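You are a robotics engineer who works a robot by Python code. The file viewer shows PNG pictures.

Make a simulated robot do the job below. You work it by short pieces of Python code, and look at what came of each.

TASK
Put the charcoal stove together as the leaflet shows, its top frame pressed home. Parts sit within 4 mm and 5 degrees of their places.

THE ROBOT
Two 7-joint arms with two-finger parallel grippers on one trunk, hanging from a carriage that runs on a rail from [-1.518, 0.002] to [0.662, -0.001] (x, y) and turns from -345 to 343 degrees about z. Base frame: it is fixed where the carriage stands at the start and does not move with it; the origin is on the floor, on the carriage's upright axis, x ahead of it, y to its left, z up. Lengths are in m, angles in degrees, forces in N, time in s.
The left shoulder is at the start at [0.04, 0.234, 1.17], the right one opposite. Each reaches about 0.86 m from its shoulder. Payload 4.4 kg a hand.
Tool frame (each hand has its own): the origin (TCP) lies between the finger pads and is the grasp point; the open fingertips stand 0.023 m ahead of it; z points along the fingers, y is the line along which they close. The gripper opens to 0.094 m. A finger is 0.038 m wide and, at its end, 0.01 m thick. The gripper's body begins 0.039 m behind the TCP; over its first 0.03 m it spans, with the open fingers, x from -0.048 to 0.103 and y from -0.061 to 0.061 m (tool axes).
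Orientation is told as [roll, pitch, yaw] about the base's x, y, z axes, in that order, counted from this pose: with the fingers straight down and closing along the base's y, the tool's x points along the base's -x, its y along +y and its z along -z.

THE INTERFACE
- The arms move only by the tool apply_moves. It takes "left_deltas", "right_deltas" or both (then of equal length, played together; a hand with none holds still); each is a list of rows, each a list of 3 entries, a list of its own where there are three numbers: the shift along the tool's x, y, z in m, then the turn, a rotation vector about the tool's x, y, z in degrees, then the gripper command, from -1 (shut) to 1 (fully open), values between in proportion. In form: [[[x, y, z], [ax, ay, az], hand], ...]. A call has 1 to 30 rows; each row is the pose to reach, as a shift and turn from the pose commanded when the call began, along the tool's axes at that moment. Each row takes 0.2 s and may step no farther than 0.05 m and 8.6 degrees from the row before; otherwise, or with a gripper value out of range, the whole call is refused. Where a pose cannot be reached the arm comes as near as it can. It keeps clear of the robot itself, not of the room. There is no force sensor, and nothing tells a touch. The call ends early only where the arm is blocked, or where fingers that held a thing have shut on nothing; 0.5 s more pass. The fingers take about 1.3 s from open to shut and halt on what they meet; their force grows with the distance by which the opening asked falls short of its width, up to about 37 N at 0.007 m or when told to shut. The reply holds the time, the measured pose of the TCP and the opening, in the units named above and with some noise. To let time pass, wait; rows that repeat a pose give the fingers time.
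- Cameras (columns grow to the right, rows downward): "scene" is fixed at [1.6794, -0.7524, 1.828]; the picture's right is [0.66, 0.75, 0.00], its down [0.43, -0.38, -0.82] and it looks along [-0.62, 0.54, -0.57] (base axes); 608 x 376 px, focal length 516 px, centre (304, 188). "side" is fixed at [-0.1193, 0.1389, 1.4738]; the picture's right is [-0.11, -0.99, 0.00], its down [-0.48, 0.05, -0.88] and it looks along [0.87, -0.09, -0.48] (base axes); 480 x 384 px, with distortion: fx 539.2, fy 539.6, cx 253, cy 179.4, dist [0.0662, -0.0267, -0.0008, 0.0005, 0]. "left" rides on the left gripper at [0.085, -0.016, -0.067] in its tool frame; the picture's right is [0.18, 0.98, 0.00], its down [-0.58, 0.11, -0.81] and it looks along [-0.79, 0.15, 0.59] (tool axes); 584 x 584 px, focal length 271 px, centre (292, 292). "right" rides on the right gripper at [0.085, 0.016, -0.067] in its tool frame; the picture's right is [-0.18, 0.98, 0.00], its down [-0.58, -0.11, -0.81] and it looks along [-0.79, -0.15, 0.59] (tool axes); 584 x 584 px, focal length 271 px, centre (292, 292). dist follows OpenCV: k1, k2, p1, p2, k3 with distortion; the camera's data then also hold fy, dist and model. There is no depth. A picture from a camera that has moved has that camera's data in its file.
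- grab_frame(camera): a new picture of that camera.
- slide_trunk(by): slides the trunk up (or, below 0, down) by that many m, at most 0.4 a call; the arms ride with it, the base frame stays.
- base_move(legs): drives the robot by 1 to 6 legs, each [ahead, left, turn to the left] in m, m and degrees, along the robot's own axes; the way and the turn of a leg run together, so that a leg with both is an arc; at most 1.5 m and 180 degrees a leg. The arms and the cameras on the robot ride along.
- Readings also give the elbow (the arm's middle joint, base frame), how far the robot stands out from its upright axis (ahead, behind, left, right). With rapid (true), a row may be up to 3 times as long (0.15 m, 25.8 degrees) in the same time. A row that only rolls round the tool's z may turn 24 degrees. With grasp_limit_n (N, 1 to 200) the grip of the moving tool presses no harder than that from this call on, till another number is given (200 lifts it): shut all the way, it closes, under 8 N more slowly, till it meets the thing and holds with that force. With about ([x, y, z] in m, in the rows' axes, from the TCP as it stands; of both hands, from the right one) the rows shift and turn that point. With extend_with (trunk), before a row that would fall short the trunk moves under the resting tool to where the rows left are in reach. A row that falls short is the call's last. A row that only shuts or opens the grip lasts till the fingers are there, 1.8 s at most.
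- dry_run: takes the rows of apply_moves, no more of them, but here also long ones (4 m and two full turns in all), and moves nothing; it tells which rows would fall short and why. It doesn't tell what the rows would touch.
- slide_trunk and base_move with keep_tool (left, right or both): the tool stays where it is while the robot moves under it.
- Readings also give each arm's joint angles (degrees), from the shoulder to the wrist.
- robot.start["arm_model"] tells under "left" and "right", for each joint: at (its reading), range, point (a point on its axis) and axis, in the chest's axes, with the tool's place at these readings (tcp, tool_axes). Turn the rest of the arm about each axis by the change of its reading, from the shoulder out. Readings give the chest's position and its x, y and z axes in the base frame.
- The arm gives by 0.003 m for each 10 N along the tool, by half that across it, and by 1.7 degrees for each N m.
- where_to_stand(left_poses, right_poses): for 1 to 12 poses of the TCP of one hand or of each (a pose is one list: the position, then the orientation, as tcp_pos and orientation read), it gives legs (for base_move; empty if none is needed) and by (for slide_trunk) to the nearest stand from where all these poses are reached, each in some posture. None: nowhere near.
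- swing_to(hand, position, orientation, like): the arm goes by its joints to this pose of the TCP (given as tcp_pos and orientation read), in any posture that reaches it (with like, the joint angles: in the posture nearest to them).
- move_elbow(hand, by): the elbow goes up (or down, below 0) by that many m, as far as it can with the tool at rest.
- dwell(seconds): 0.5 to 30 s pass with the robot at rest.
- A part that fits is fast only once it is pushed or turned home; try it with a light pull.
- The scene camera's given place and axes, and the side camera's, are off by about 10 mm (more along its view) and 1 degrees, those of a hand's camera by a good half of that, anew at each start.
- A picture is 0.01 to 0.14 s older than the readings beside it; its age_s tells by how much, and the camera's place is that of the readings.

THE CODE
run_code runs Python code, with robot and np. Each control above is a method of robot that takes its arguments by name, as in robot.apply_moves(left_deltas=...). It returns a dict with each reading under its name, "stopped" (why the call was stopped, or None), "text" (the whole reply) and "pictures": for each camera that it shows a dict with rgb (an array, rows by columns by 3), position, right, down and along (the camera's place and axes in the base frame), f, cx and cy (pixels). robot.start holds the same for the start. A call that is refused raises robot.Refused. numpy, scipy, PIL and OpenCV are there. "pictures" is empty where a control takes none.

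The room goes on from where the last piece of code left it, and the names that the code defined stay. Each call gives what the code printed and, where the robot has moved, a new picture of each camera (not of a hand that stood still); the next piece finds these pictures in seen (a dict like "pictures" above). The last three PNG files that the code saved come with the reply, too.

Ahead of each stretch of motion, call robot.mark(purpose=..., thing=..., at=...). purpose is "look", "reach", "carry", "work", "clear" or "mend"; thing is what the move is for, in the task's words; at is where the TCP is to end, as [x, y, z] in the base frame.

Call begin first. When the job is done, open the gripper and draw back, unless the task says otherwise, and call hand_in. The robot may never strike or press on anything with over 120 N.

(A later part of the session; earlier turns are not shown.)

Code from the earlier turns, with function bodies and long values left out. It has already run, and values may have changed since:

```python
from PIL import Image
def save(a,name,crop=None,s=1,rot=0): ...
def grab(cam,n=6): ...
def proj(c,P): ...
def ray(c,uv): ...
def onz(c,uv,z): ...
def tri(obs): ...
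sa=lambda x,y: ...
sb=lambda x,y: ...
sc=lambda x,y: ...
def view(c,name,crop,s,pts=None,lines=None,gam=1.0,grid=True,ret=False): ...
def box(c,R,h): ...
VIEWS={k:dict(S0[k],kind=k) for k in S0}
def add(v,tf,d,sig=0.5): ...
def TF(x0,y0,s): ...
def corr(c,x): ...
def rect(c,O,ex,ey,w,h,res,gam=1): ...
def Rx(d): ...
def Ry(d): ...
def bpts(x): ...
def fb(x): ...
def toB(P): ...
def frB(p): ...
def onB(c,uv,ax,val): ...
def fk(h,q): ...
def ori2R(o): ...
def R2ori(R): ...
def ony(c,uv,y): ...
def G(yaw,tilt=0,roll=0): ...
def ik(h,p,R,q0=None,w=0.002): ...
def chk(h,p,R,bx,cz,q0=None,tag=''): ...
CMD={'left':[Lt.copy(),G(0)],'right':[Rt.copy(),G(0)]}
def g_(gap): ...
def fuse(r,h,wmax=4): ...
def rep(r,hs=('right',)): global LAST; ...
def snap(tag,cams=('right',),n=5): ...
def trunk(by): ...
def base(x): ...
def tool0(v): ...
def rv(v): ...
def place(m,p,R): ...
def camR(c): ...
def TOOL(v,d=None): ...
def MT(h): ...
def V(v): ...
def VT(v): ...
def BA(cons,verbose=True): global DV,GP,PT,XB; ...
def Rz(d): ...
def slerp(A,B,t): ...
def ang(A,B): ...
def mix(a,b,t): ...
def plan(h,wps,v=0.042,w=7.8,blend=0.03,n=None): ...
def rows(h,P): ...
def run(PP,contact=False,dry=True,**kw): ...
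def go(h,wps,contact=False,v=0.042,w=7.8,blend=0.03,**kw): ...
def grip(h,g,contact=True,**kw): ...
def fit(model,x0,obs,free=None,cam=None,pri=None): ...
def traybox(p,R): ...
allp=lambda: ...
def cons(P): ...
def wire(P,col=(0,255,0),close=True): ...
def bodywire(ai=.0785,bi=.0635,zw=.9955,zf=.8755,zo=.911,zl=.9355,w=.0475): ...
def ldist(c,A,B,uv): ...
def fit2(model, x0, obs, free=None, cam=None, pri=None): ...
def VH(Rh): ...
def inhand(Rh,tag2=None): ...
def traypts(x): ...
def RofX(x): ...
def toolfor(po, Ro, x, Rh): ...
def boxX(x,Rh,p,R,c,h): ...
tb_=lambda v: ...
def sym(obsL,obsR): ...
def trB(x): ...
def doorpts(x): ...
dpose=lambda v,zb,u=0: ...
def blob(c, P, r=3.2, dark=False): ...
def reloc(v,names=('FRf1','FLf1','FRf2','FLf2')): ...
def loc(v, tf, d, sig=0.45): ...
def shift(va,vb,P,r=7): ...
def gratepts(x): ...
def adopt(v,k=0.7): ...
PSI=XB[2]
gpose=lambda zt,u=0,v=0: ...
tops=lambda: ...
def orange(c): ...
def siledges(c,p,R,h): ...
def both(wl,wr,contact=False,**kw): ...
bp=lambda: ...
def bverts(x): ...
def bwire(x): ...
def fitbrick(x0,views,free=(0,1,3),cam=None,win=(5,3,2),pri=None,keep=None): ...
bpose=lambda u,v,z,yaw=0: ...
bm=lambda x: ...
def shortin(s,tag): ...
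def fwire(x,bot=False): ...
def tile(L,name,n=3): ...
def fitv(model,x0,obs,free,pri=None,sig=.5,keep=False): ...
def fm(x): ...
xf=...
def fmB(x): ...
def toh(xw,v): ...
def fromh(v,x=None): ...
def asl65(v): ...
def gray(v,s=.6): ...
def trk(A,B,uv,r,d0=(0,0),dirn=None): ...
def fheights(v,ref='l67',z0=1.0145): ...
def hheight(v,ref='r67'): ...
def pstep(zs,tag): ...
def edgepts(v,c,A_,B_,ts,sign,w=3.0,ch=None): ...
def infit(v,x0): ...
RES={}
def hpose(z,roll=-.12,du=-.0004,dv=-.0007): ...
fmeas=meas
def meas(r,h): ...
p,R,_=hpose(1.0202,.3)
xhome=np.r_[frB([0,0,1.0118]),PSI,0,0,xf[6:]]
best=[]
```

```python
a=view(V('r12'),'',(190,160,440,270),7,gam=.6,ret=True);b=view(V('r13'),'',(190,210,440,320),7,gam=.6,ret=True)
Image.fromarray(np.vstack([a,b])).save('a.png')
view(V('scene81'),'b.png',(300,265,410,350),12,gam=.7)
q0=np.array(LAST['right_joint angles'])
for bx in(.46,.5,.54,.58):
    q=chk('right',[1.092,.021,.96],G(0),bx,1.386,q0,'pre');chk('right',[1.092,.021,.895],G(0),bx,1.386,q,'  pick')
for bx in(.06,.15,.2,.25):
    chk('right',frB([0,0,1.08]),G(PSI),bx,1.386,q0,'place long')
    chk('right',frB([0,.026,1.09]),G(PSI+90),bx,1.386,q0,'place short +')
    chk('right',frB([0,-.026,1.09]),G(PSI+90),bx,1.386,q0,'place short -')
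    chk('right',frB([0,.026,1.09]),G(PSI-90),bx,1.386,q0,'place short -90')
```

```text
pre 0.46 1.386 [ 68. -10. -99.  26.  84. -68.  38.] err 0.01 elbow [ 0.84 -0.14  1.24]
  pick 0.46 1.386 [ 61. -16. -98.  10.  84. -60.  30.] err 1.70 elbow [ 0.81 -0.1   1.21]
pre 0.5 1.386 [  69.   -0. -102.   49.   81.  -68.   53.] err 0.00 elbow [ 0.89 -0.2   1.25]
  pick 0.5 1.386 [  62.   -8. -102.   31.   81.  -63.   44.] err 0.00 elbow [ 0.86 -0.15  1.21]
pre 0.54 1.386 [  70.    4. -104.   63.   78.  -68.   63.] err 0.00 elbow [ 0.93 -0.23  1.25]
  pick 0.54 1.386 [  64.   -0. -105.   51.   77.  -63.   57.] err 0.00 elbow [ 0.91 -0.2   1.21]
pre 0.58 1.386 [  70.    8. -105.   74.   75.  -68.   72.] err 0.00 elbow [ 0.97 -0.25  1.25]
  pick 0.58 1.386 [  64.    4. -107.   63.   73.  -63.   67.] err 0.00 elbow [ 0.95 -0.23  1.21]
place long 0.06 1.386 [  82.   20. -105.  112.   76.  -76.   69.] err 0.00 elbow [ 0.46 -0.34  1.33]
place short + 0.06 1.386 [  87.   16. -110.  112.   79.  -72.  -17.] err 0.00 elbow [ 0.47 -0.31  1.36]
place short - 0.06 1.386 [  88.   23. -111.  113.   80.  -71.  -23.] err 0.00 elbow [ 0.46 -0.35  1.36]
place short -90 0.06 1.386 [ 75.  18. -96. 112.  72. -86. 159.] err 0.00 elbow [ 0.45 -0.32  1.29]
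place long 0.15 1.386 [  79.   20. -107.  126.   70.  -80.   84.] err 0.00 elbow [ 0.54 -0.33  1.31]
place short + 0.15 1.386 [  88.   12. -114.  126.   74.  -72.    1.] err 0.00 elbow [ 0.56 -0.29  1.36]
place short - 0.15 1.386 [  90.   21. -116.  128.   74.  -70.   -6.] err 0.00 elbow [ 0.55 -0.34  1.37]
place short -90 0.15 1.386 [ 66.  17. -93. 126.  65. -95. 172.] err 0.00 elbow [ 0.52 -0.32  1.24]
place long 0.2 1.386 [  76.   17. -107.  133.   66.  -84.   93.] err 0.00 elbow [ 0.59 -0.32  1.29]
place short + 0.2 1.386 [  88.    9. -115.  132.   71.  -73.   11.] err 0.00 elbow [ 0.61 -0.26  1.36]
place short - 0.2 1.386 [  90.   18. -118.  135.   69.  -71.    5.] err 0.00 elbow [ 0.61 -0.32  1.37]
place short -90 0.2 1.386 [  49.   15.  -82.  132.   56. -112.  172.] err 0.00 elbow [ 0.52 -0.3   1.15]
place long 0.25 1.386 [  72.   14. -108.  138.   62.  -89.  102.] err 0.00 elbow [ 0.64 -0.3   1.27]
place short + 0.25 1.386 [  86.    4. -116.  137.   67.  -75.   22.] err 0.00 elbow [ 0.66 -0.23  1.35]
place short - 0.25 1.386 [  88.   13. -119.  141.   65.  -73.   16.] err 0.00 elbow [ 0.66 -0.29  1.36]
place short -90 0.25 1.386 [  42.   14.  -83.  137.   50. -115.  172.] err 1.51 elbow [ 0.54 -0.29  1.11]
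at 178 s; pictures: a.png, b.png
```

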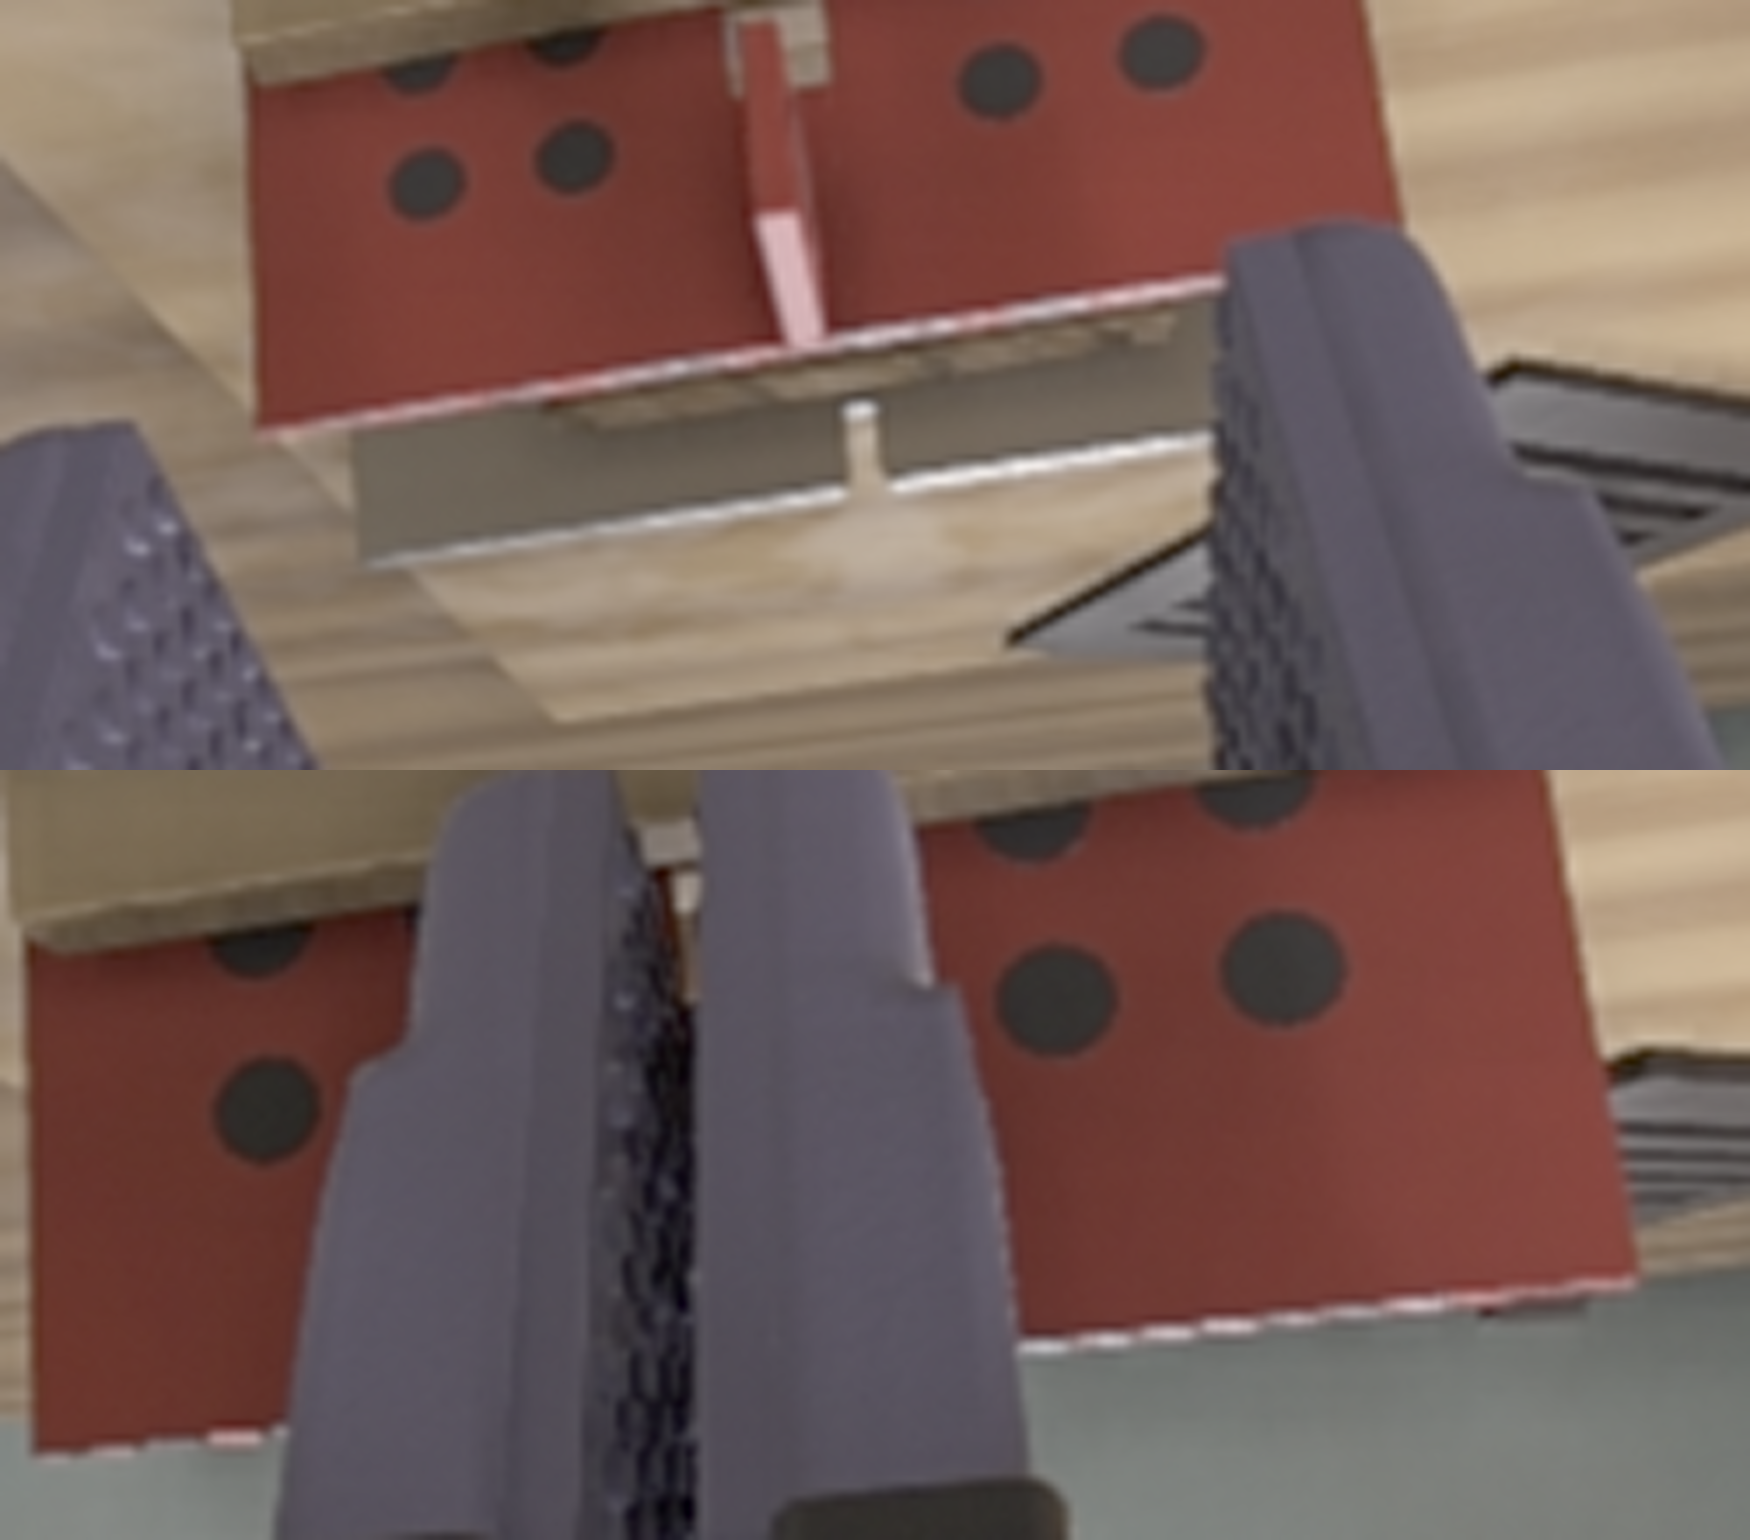

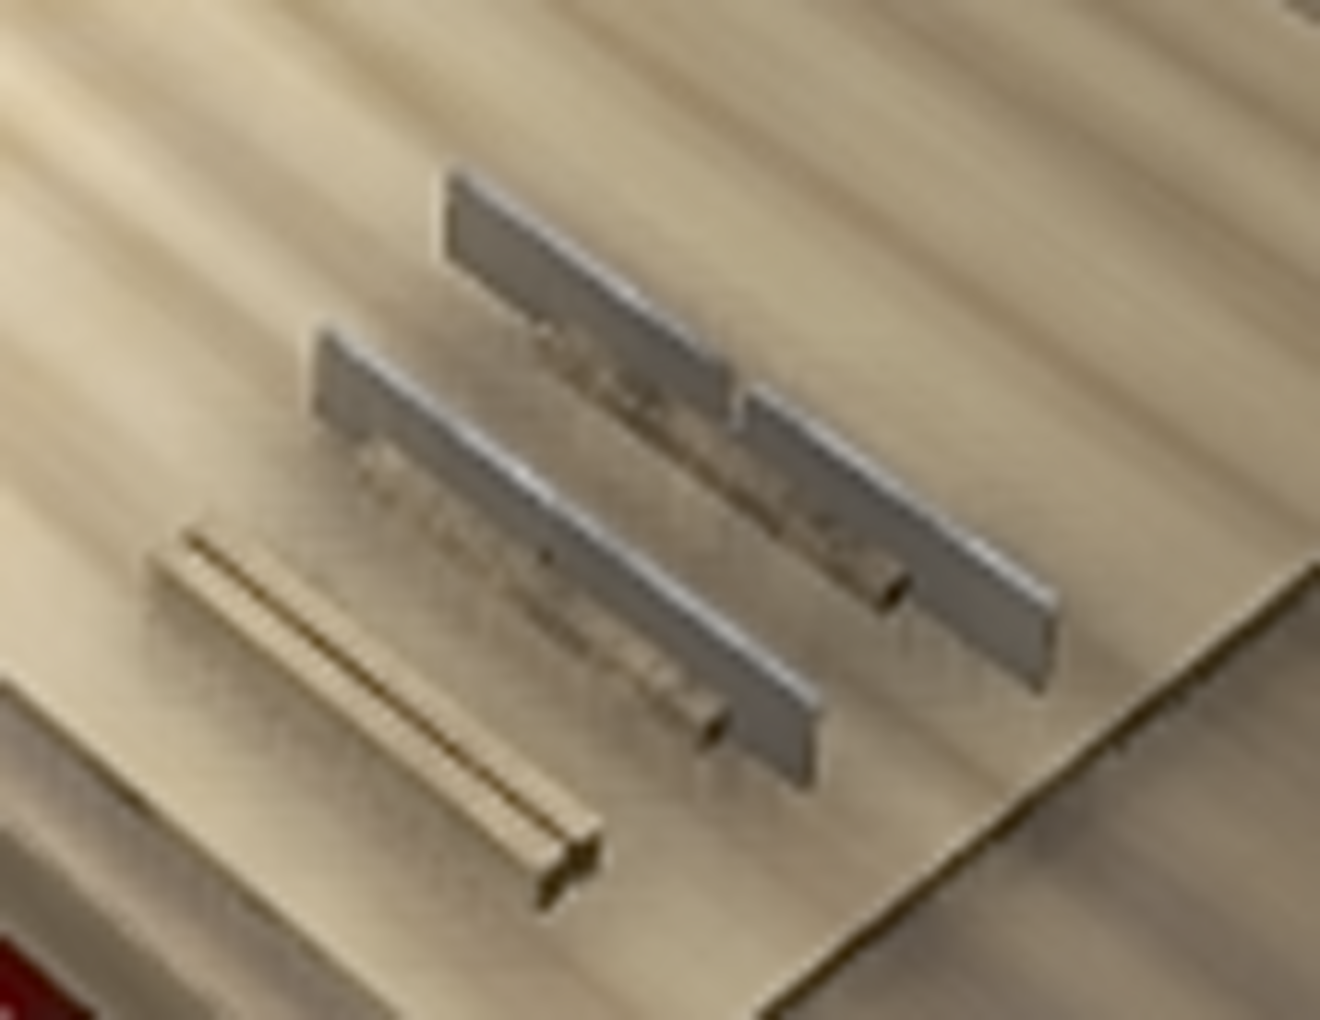

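```python
robot.mark(purpose='reach',thing='long bar',at=[1.092,.021,.896])
base(.52)
r=go('right',[(np.array([1.092,.021,.955]),G(0),g_(.028))])
snap('82',('right','left','scene','side'))
def barm(x):
    R=RofX(x);L,w,h,nw,nd=x[6:11];P={}
    for n,s in(('N',-1),('F',1)):
        for m,t_ in(('R',-1),('L',1),('C',0)):
            P[n+m]=x[:3]+R@[s*L,t_*w,0];P['b'+n+m]=x[:3]+R@[s*L,t_*w,-h];P['n'+n+m]=x[:3]+R@[s*nw,t_*w,0];P['m'+n+m]=x[:3]+R@[s*nw,t_*w,-nd]
    P['mid']=x[:3]+R@[0,0,-nd];P['top']=x[:3]
    return P
def barwire(x):
    P=barm(x);o=['NR','FR','FL','NL']
    return [(P[p+o[i]],P[p+o[(i+1)%4]]) for p in('','b') for i in range(4)]+[(P[k],P['b'+k]) for k in o]
xl=np.r_[1.092,.021,.884,0,0,0,.0853,.0015,.025,.0025,.0125]
view(V('r82'),'a.png',(130,0,450,340),3.8,gam=.6,pts=[barm(xl)[k] for k in('NC','FC','top')])
view(V('l82'),'b.png',(84,0,584,330),3,gam=.7,pts=[barm(xl)[k] for k in('NC','FC','top')])
view(V('side82'),'c.png',(150,120,450,384),5,gam=.7,pts=[barm(xl)[k] for k in('NC','FC','top')])
```

```text
t 180.4 stopped None base [0.5217, -0.0023, 0.3] chest [0.5199, -0.0012, 1.386]
  left [1.0919 0.147  1.2085] [0.0, -8.0, -130.3] gap 0.0935 dmm [-0.6 -2.7 -0.4] ddeg [ 0.   0.  -0.3] 
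    q [83.2, 32.4, -82.2, 87.0, 91.9, -91.9, -75.9] elb [0.8893, 0.4076, 1.3539]
  right [ 0.9452 -0.0759  1.0647] [-0.1, 0.3, 25.6] gap 0.0361 dmm [-1.5 -1.4 -0.8] ddeg [-0.21  0.21  0.01] 
    q [81.7, 28.0, -107.0, 111.6, 75.2, -73.7, 61.5] elb [0.8996, -0.3852, 1.3272]
t 183.0 stopped None base [0.5222, -0.0022, 0.3] chest [0.5207, -0.001, 1.3869]
  right [1.0941 0.0222 0.9566] [0.1, -0.2, -0.3] gap 0.0273 dmm [2.1 1.2 1.6] ddeg [ 0.1 -0.2 -0.3] 
    q [69.1, 2.1, -102.3, 55.7, 79.1, -67.7, 58.3] elb [0.9093, -0.2165, 1.2449]
["right joints allow a turn about the tool's z of: [110.0, -230.0]"]
at 183 s; pictures: scene, right, left, side, a.png, b.png, c.png
```

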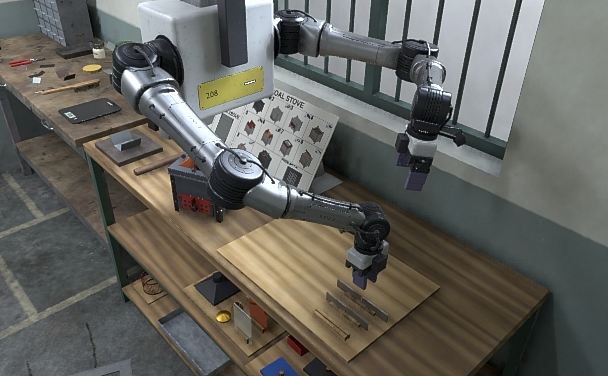

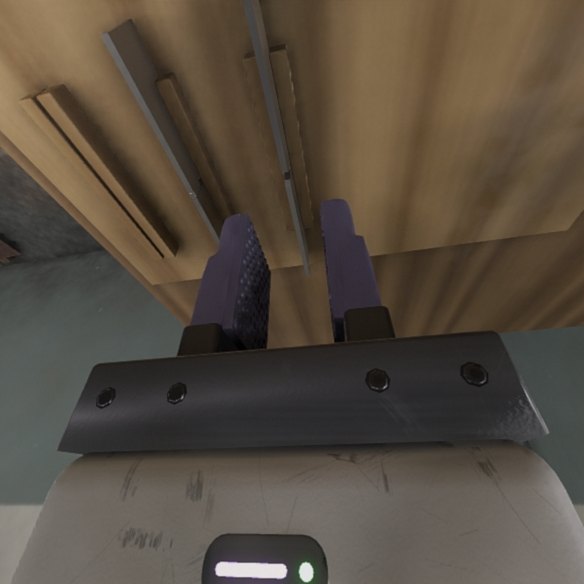

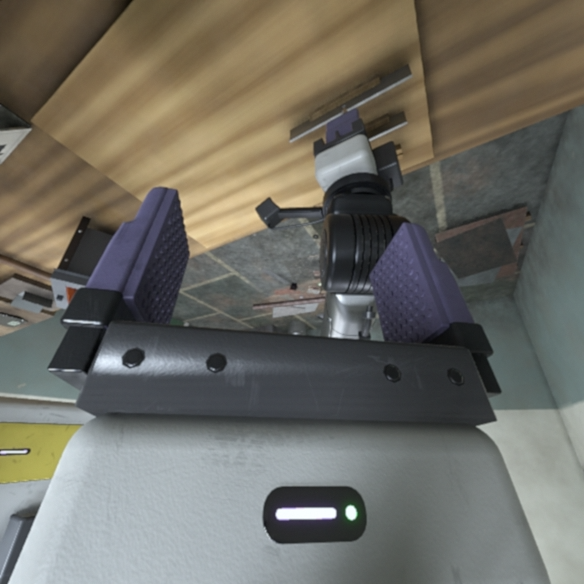

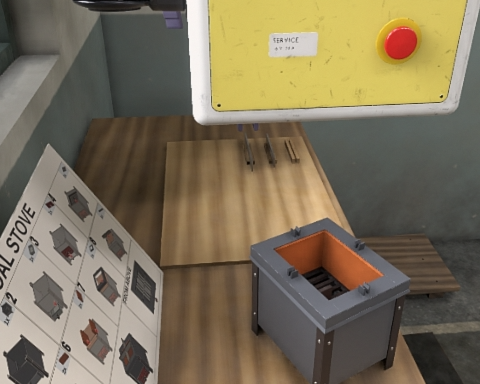

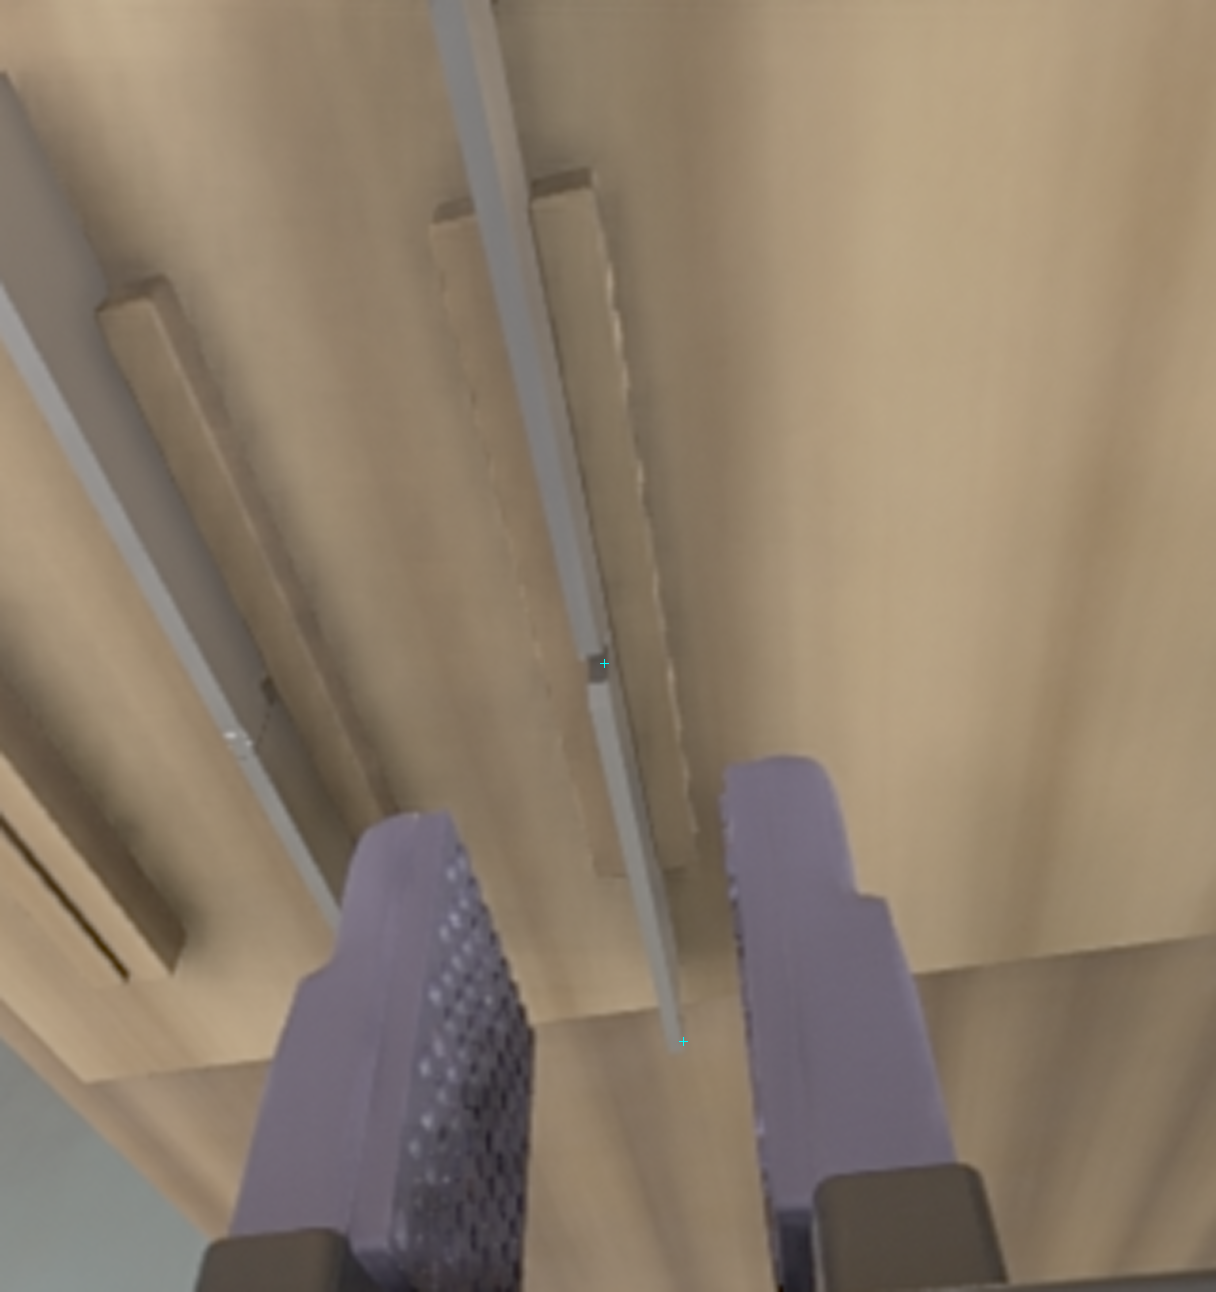

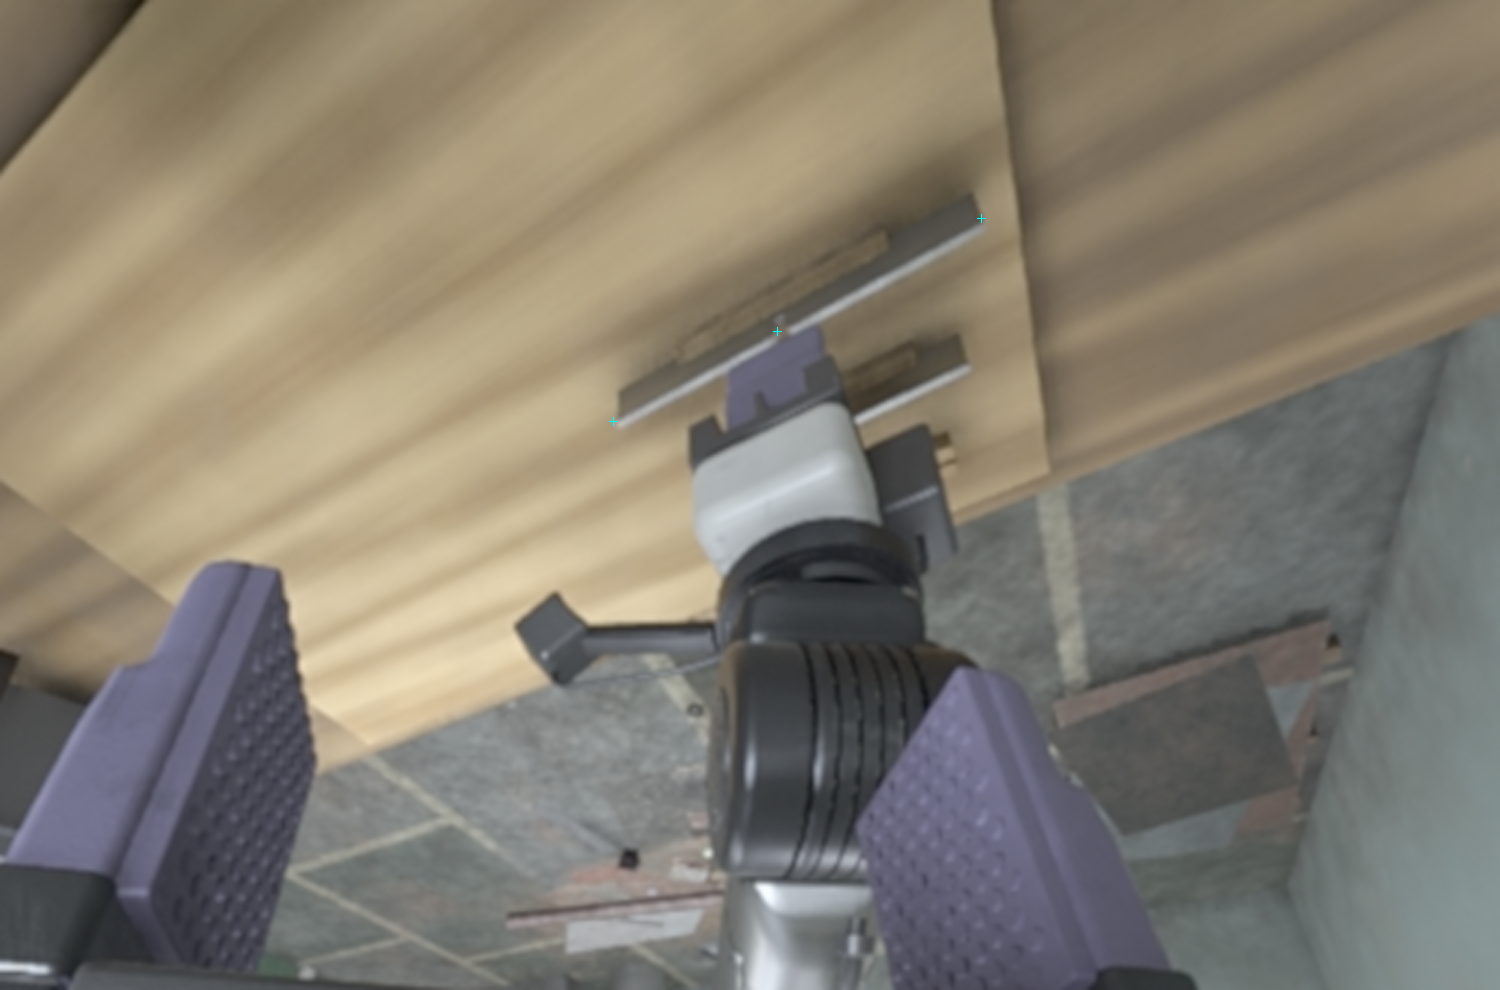

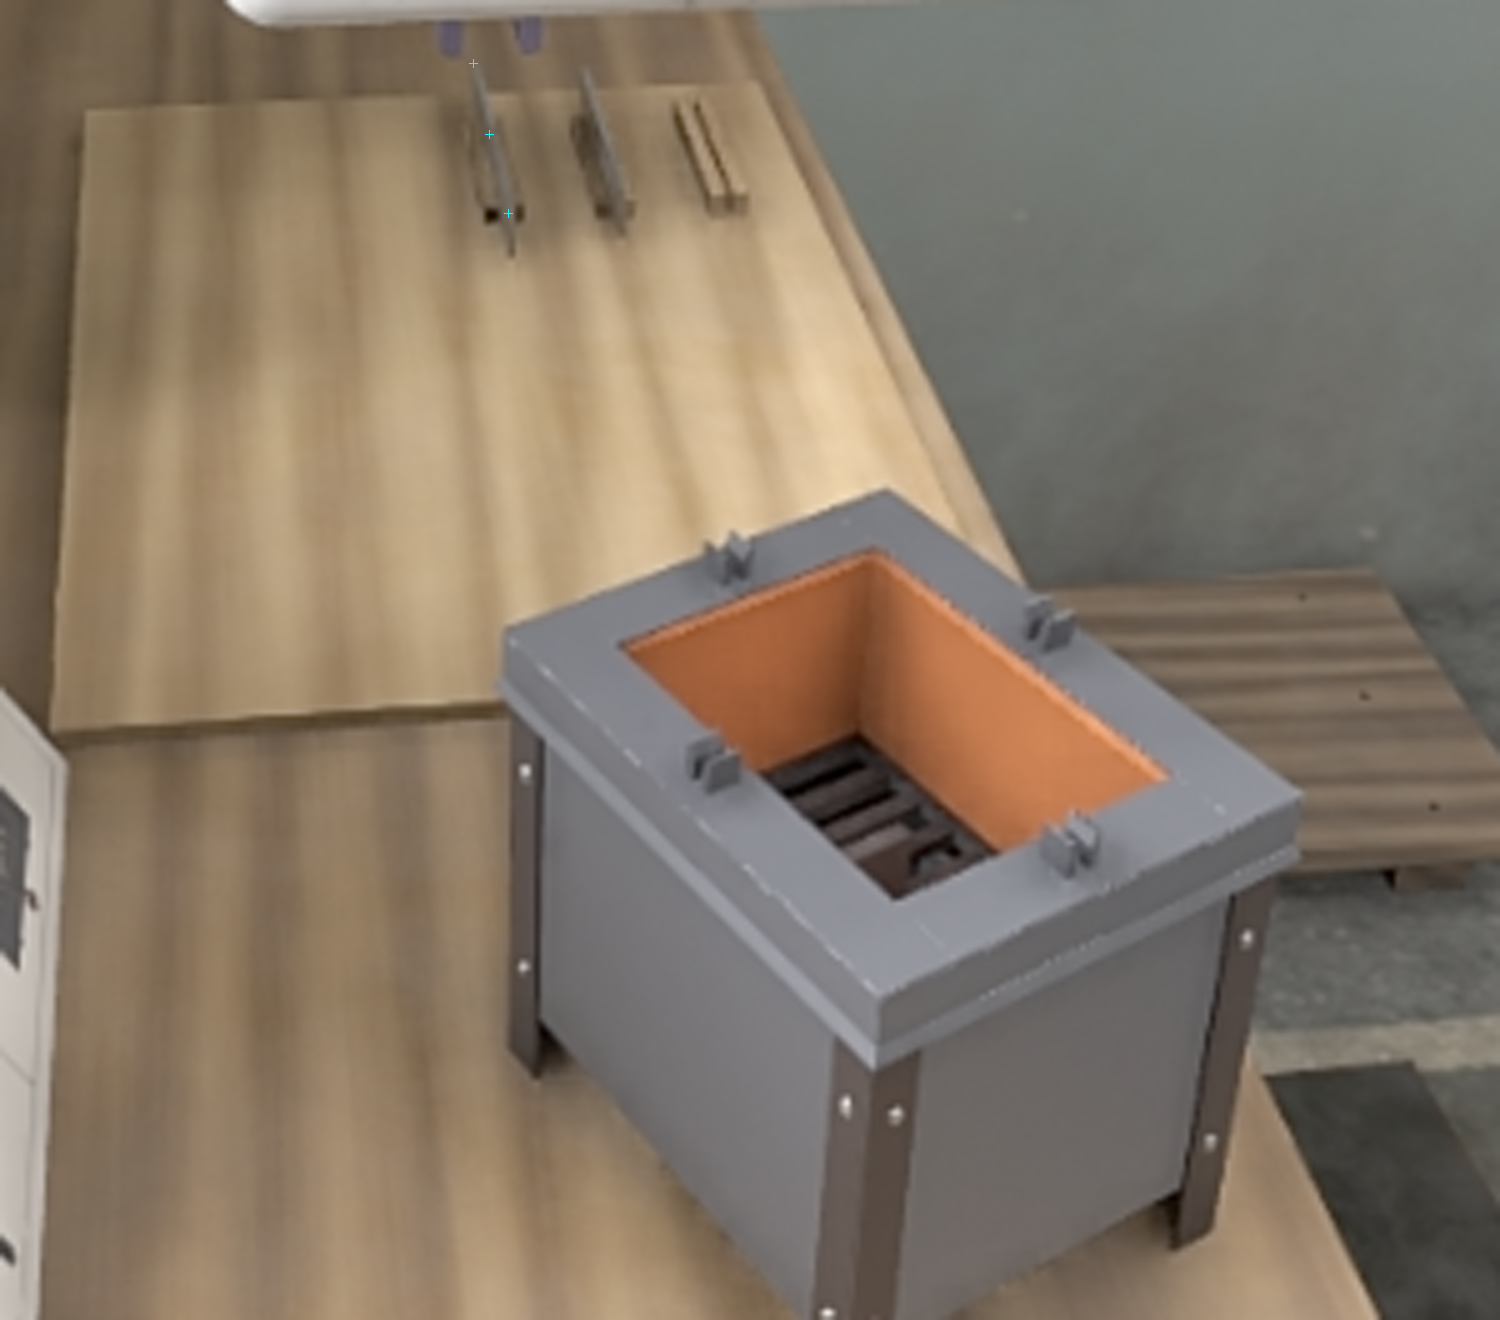

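```python
t82=TF(130,0,3.8)
obL=[('r82',t82,[('FC',(677,1053)),('nNC',(593,656)),('nFC',(598,681)),(('NR','FR'),(431,2)),(('NL','FL'),(461,2)),(('NR','FR'),(527,425)),(('NL','FL'),(550,425)),(('bNL','bFL'),(492,2))]),
 ('l82',TF(84,0,3),[('NC',(617,426)),('FC',(984,225)),('bFL',(973,192)),('bNL',(619,392))]),
 ('r12',TF(190,160,7),[('FC',(360,566)),('mid',(860,409)),('nFC',(846,494)),('nNC',(890,487))]),
 ('l61',TF(0,0,2),[('NC',(925,98)),('bNL',(913,76))])]
xl=fitv(barm,xl,obL,free=(0,1,2,3,5,6,7,8,9,10),pri=lambda x:[(x[2]-x[8]-.859)/.0007,(x[6]-.0853)/.001,x[5]/2],keep=('r82','l82'))
print(TOOL('r82')[0],R2ori(TOOL('r82')[1]),CMD['right'][0],R2ori(CMD['right'][1]))
view(V('r82'),'a.png',(80,0,340,290),4.5,gam=.6,lines=barwire(xl)[:4])
```

```text
fit [1.0924 0.0188 0.8851 0.0129 0.     0.2005 0.0853 0.0013 0.0256 0.0023 0.0139] 
 +- [0.0004 0.0006 0.0005 0.1424 0.567  0.0003 0.0001 0.0007 0.0002 0.0007] 
 res [ 0.  -1.2 -0.6 -0.1 -0.2  1.1  0.2  0.2  0.3  0.4 -0.4  0.1  0.3  0.3  0.3 -0.  -0.6 -0.6  0.2  0.1  0.  -0.1  0.   1.2 -0.2 -1.1  0.2 -0.1  0.4 -0.1 -0.5]
l61 [-0.4  0.2 -0.2] [ 0.05  0.05 -0.01]
l82 [-0.1  0.3  0.4] [0.04 0.04 0.02]
r12 [-0.2 -0.1 -0.3] [-0.01  0.02  0.01]
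r82 [ 0.9 -0.7 -0.8] [-0.04  0.06 -0.02]
[1.0952 0.0211 0.9556] [ 0.0782 -0.1095 -0.2147] [1.0931 0.0216 0.9558] [ 0.0499 -0.1001 -0.15  ]
at 183 s; pictures: a.png
```

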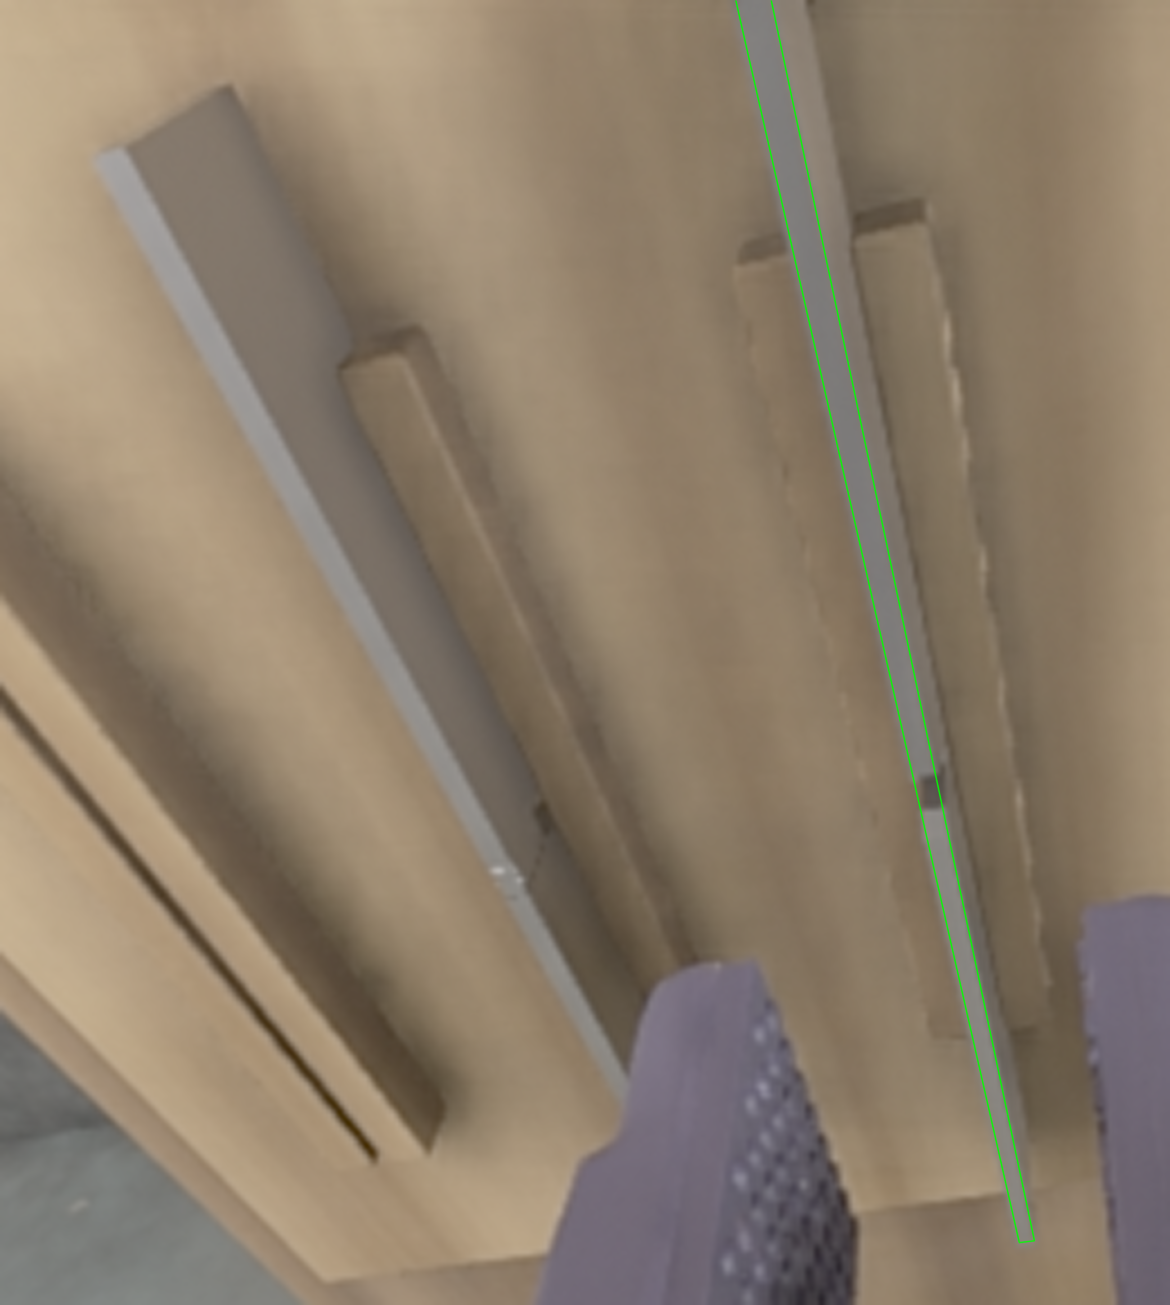

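```python
adopt('r82',.9)
pg=np.array([xl[0],xl[1],.8966]);Rg=G(0)
r=run({'right':[(pg+[0,0,z],Rg,g_(.022)) for z in(.04,.02,.007,0)]},contact=True);snap('83')
print(TOOL('r83')[0],R2ori(TOOL('r83')[1]))
grip('right',-1);snap('84')
robot.mark(purpose='carry',thing='long bar',at=[float(a) for a in frB([0,0,1.049])])
r=run({'right':[(pg+[0,0,z],Rg,-1) for z in(.004,.012,.024,.04)]});snap('85',('right','left'))
L=[view(V(k),'',(210,0,390,360),3.3,gam=.6,ret=True,lines=barwire(xl)[:4] if k=='r83' else None) for k in('r83','r84','r85')]
Image.fromarray(np.hstack(L)).save('a.png')
view(V('l85'),'b.png',(260,40,460,200),7,gam=.7)
```

```text
t 184.4 stopped None base [0.5222, -0.0022, 0.3] chest [0.5207, -0.0009, 1.3869]
  right [1.0905 0.0191 0.897 ] [0.1, 0.0, 0.3] gap 0.022 dmm [-1.9  0.3  0.4] ddeg [0.1 0.  0.3] 
    q [62.9, -2.0, -102.1, 44.2, 77.5, -63.4, 52.0] elb [0.8876, -0.1904, 1.2088]
["right joints allow a turn about the tool's z of: [120.0, -220.0]"]
[1.0899 0.0197 0.8973] [ 0.165  -0.0813  0.336 ]
t 185.1 stopped None base [0.5222, -0.0022, 0.3] chest [0.5207, -0.001, 1.3869]
  right [1.0903 0.0185 0.8974] [0.1, 0.0, 0.2] gap 0.0028 dmm [-2.1 -0.3  0.8] ddeg [0.1 0.  0.2] 
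    q [62.9, -1.8, -102.1, 44.5, 77.4, -63.4, 52.1] elb [0.8886, -0.1925, 1.2119]
["right joints allow a turn about the tool's z of: [120.0, -220.0]"]
t 186.3 stopped None base [0.5222, -0.0022, 0.3] chest [0.5223, -0.0004, 1.3866]
  right [1.0918 0.0191 0.9383] [0.2, 0.0, 0.3] gap 0.0024 dmm [-0.6  0.3  1.7] ddeg [0.2 0.  0.3] 
    q [67.6, 1.7, -103.1, 53.8, 78.9, -66.1, 56.9] elb [0.9034, -0.2126, 1.2355]
["right joints allow a turn about the tool's z of: [120.0, -230.0]"]
at 186 s; pictures: scene, right, side, a.png, b.png
```

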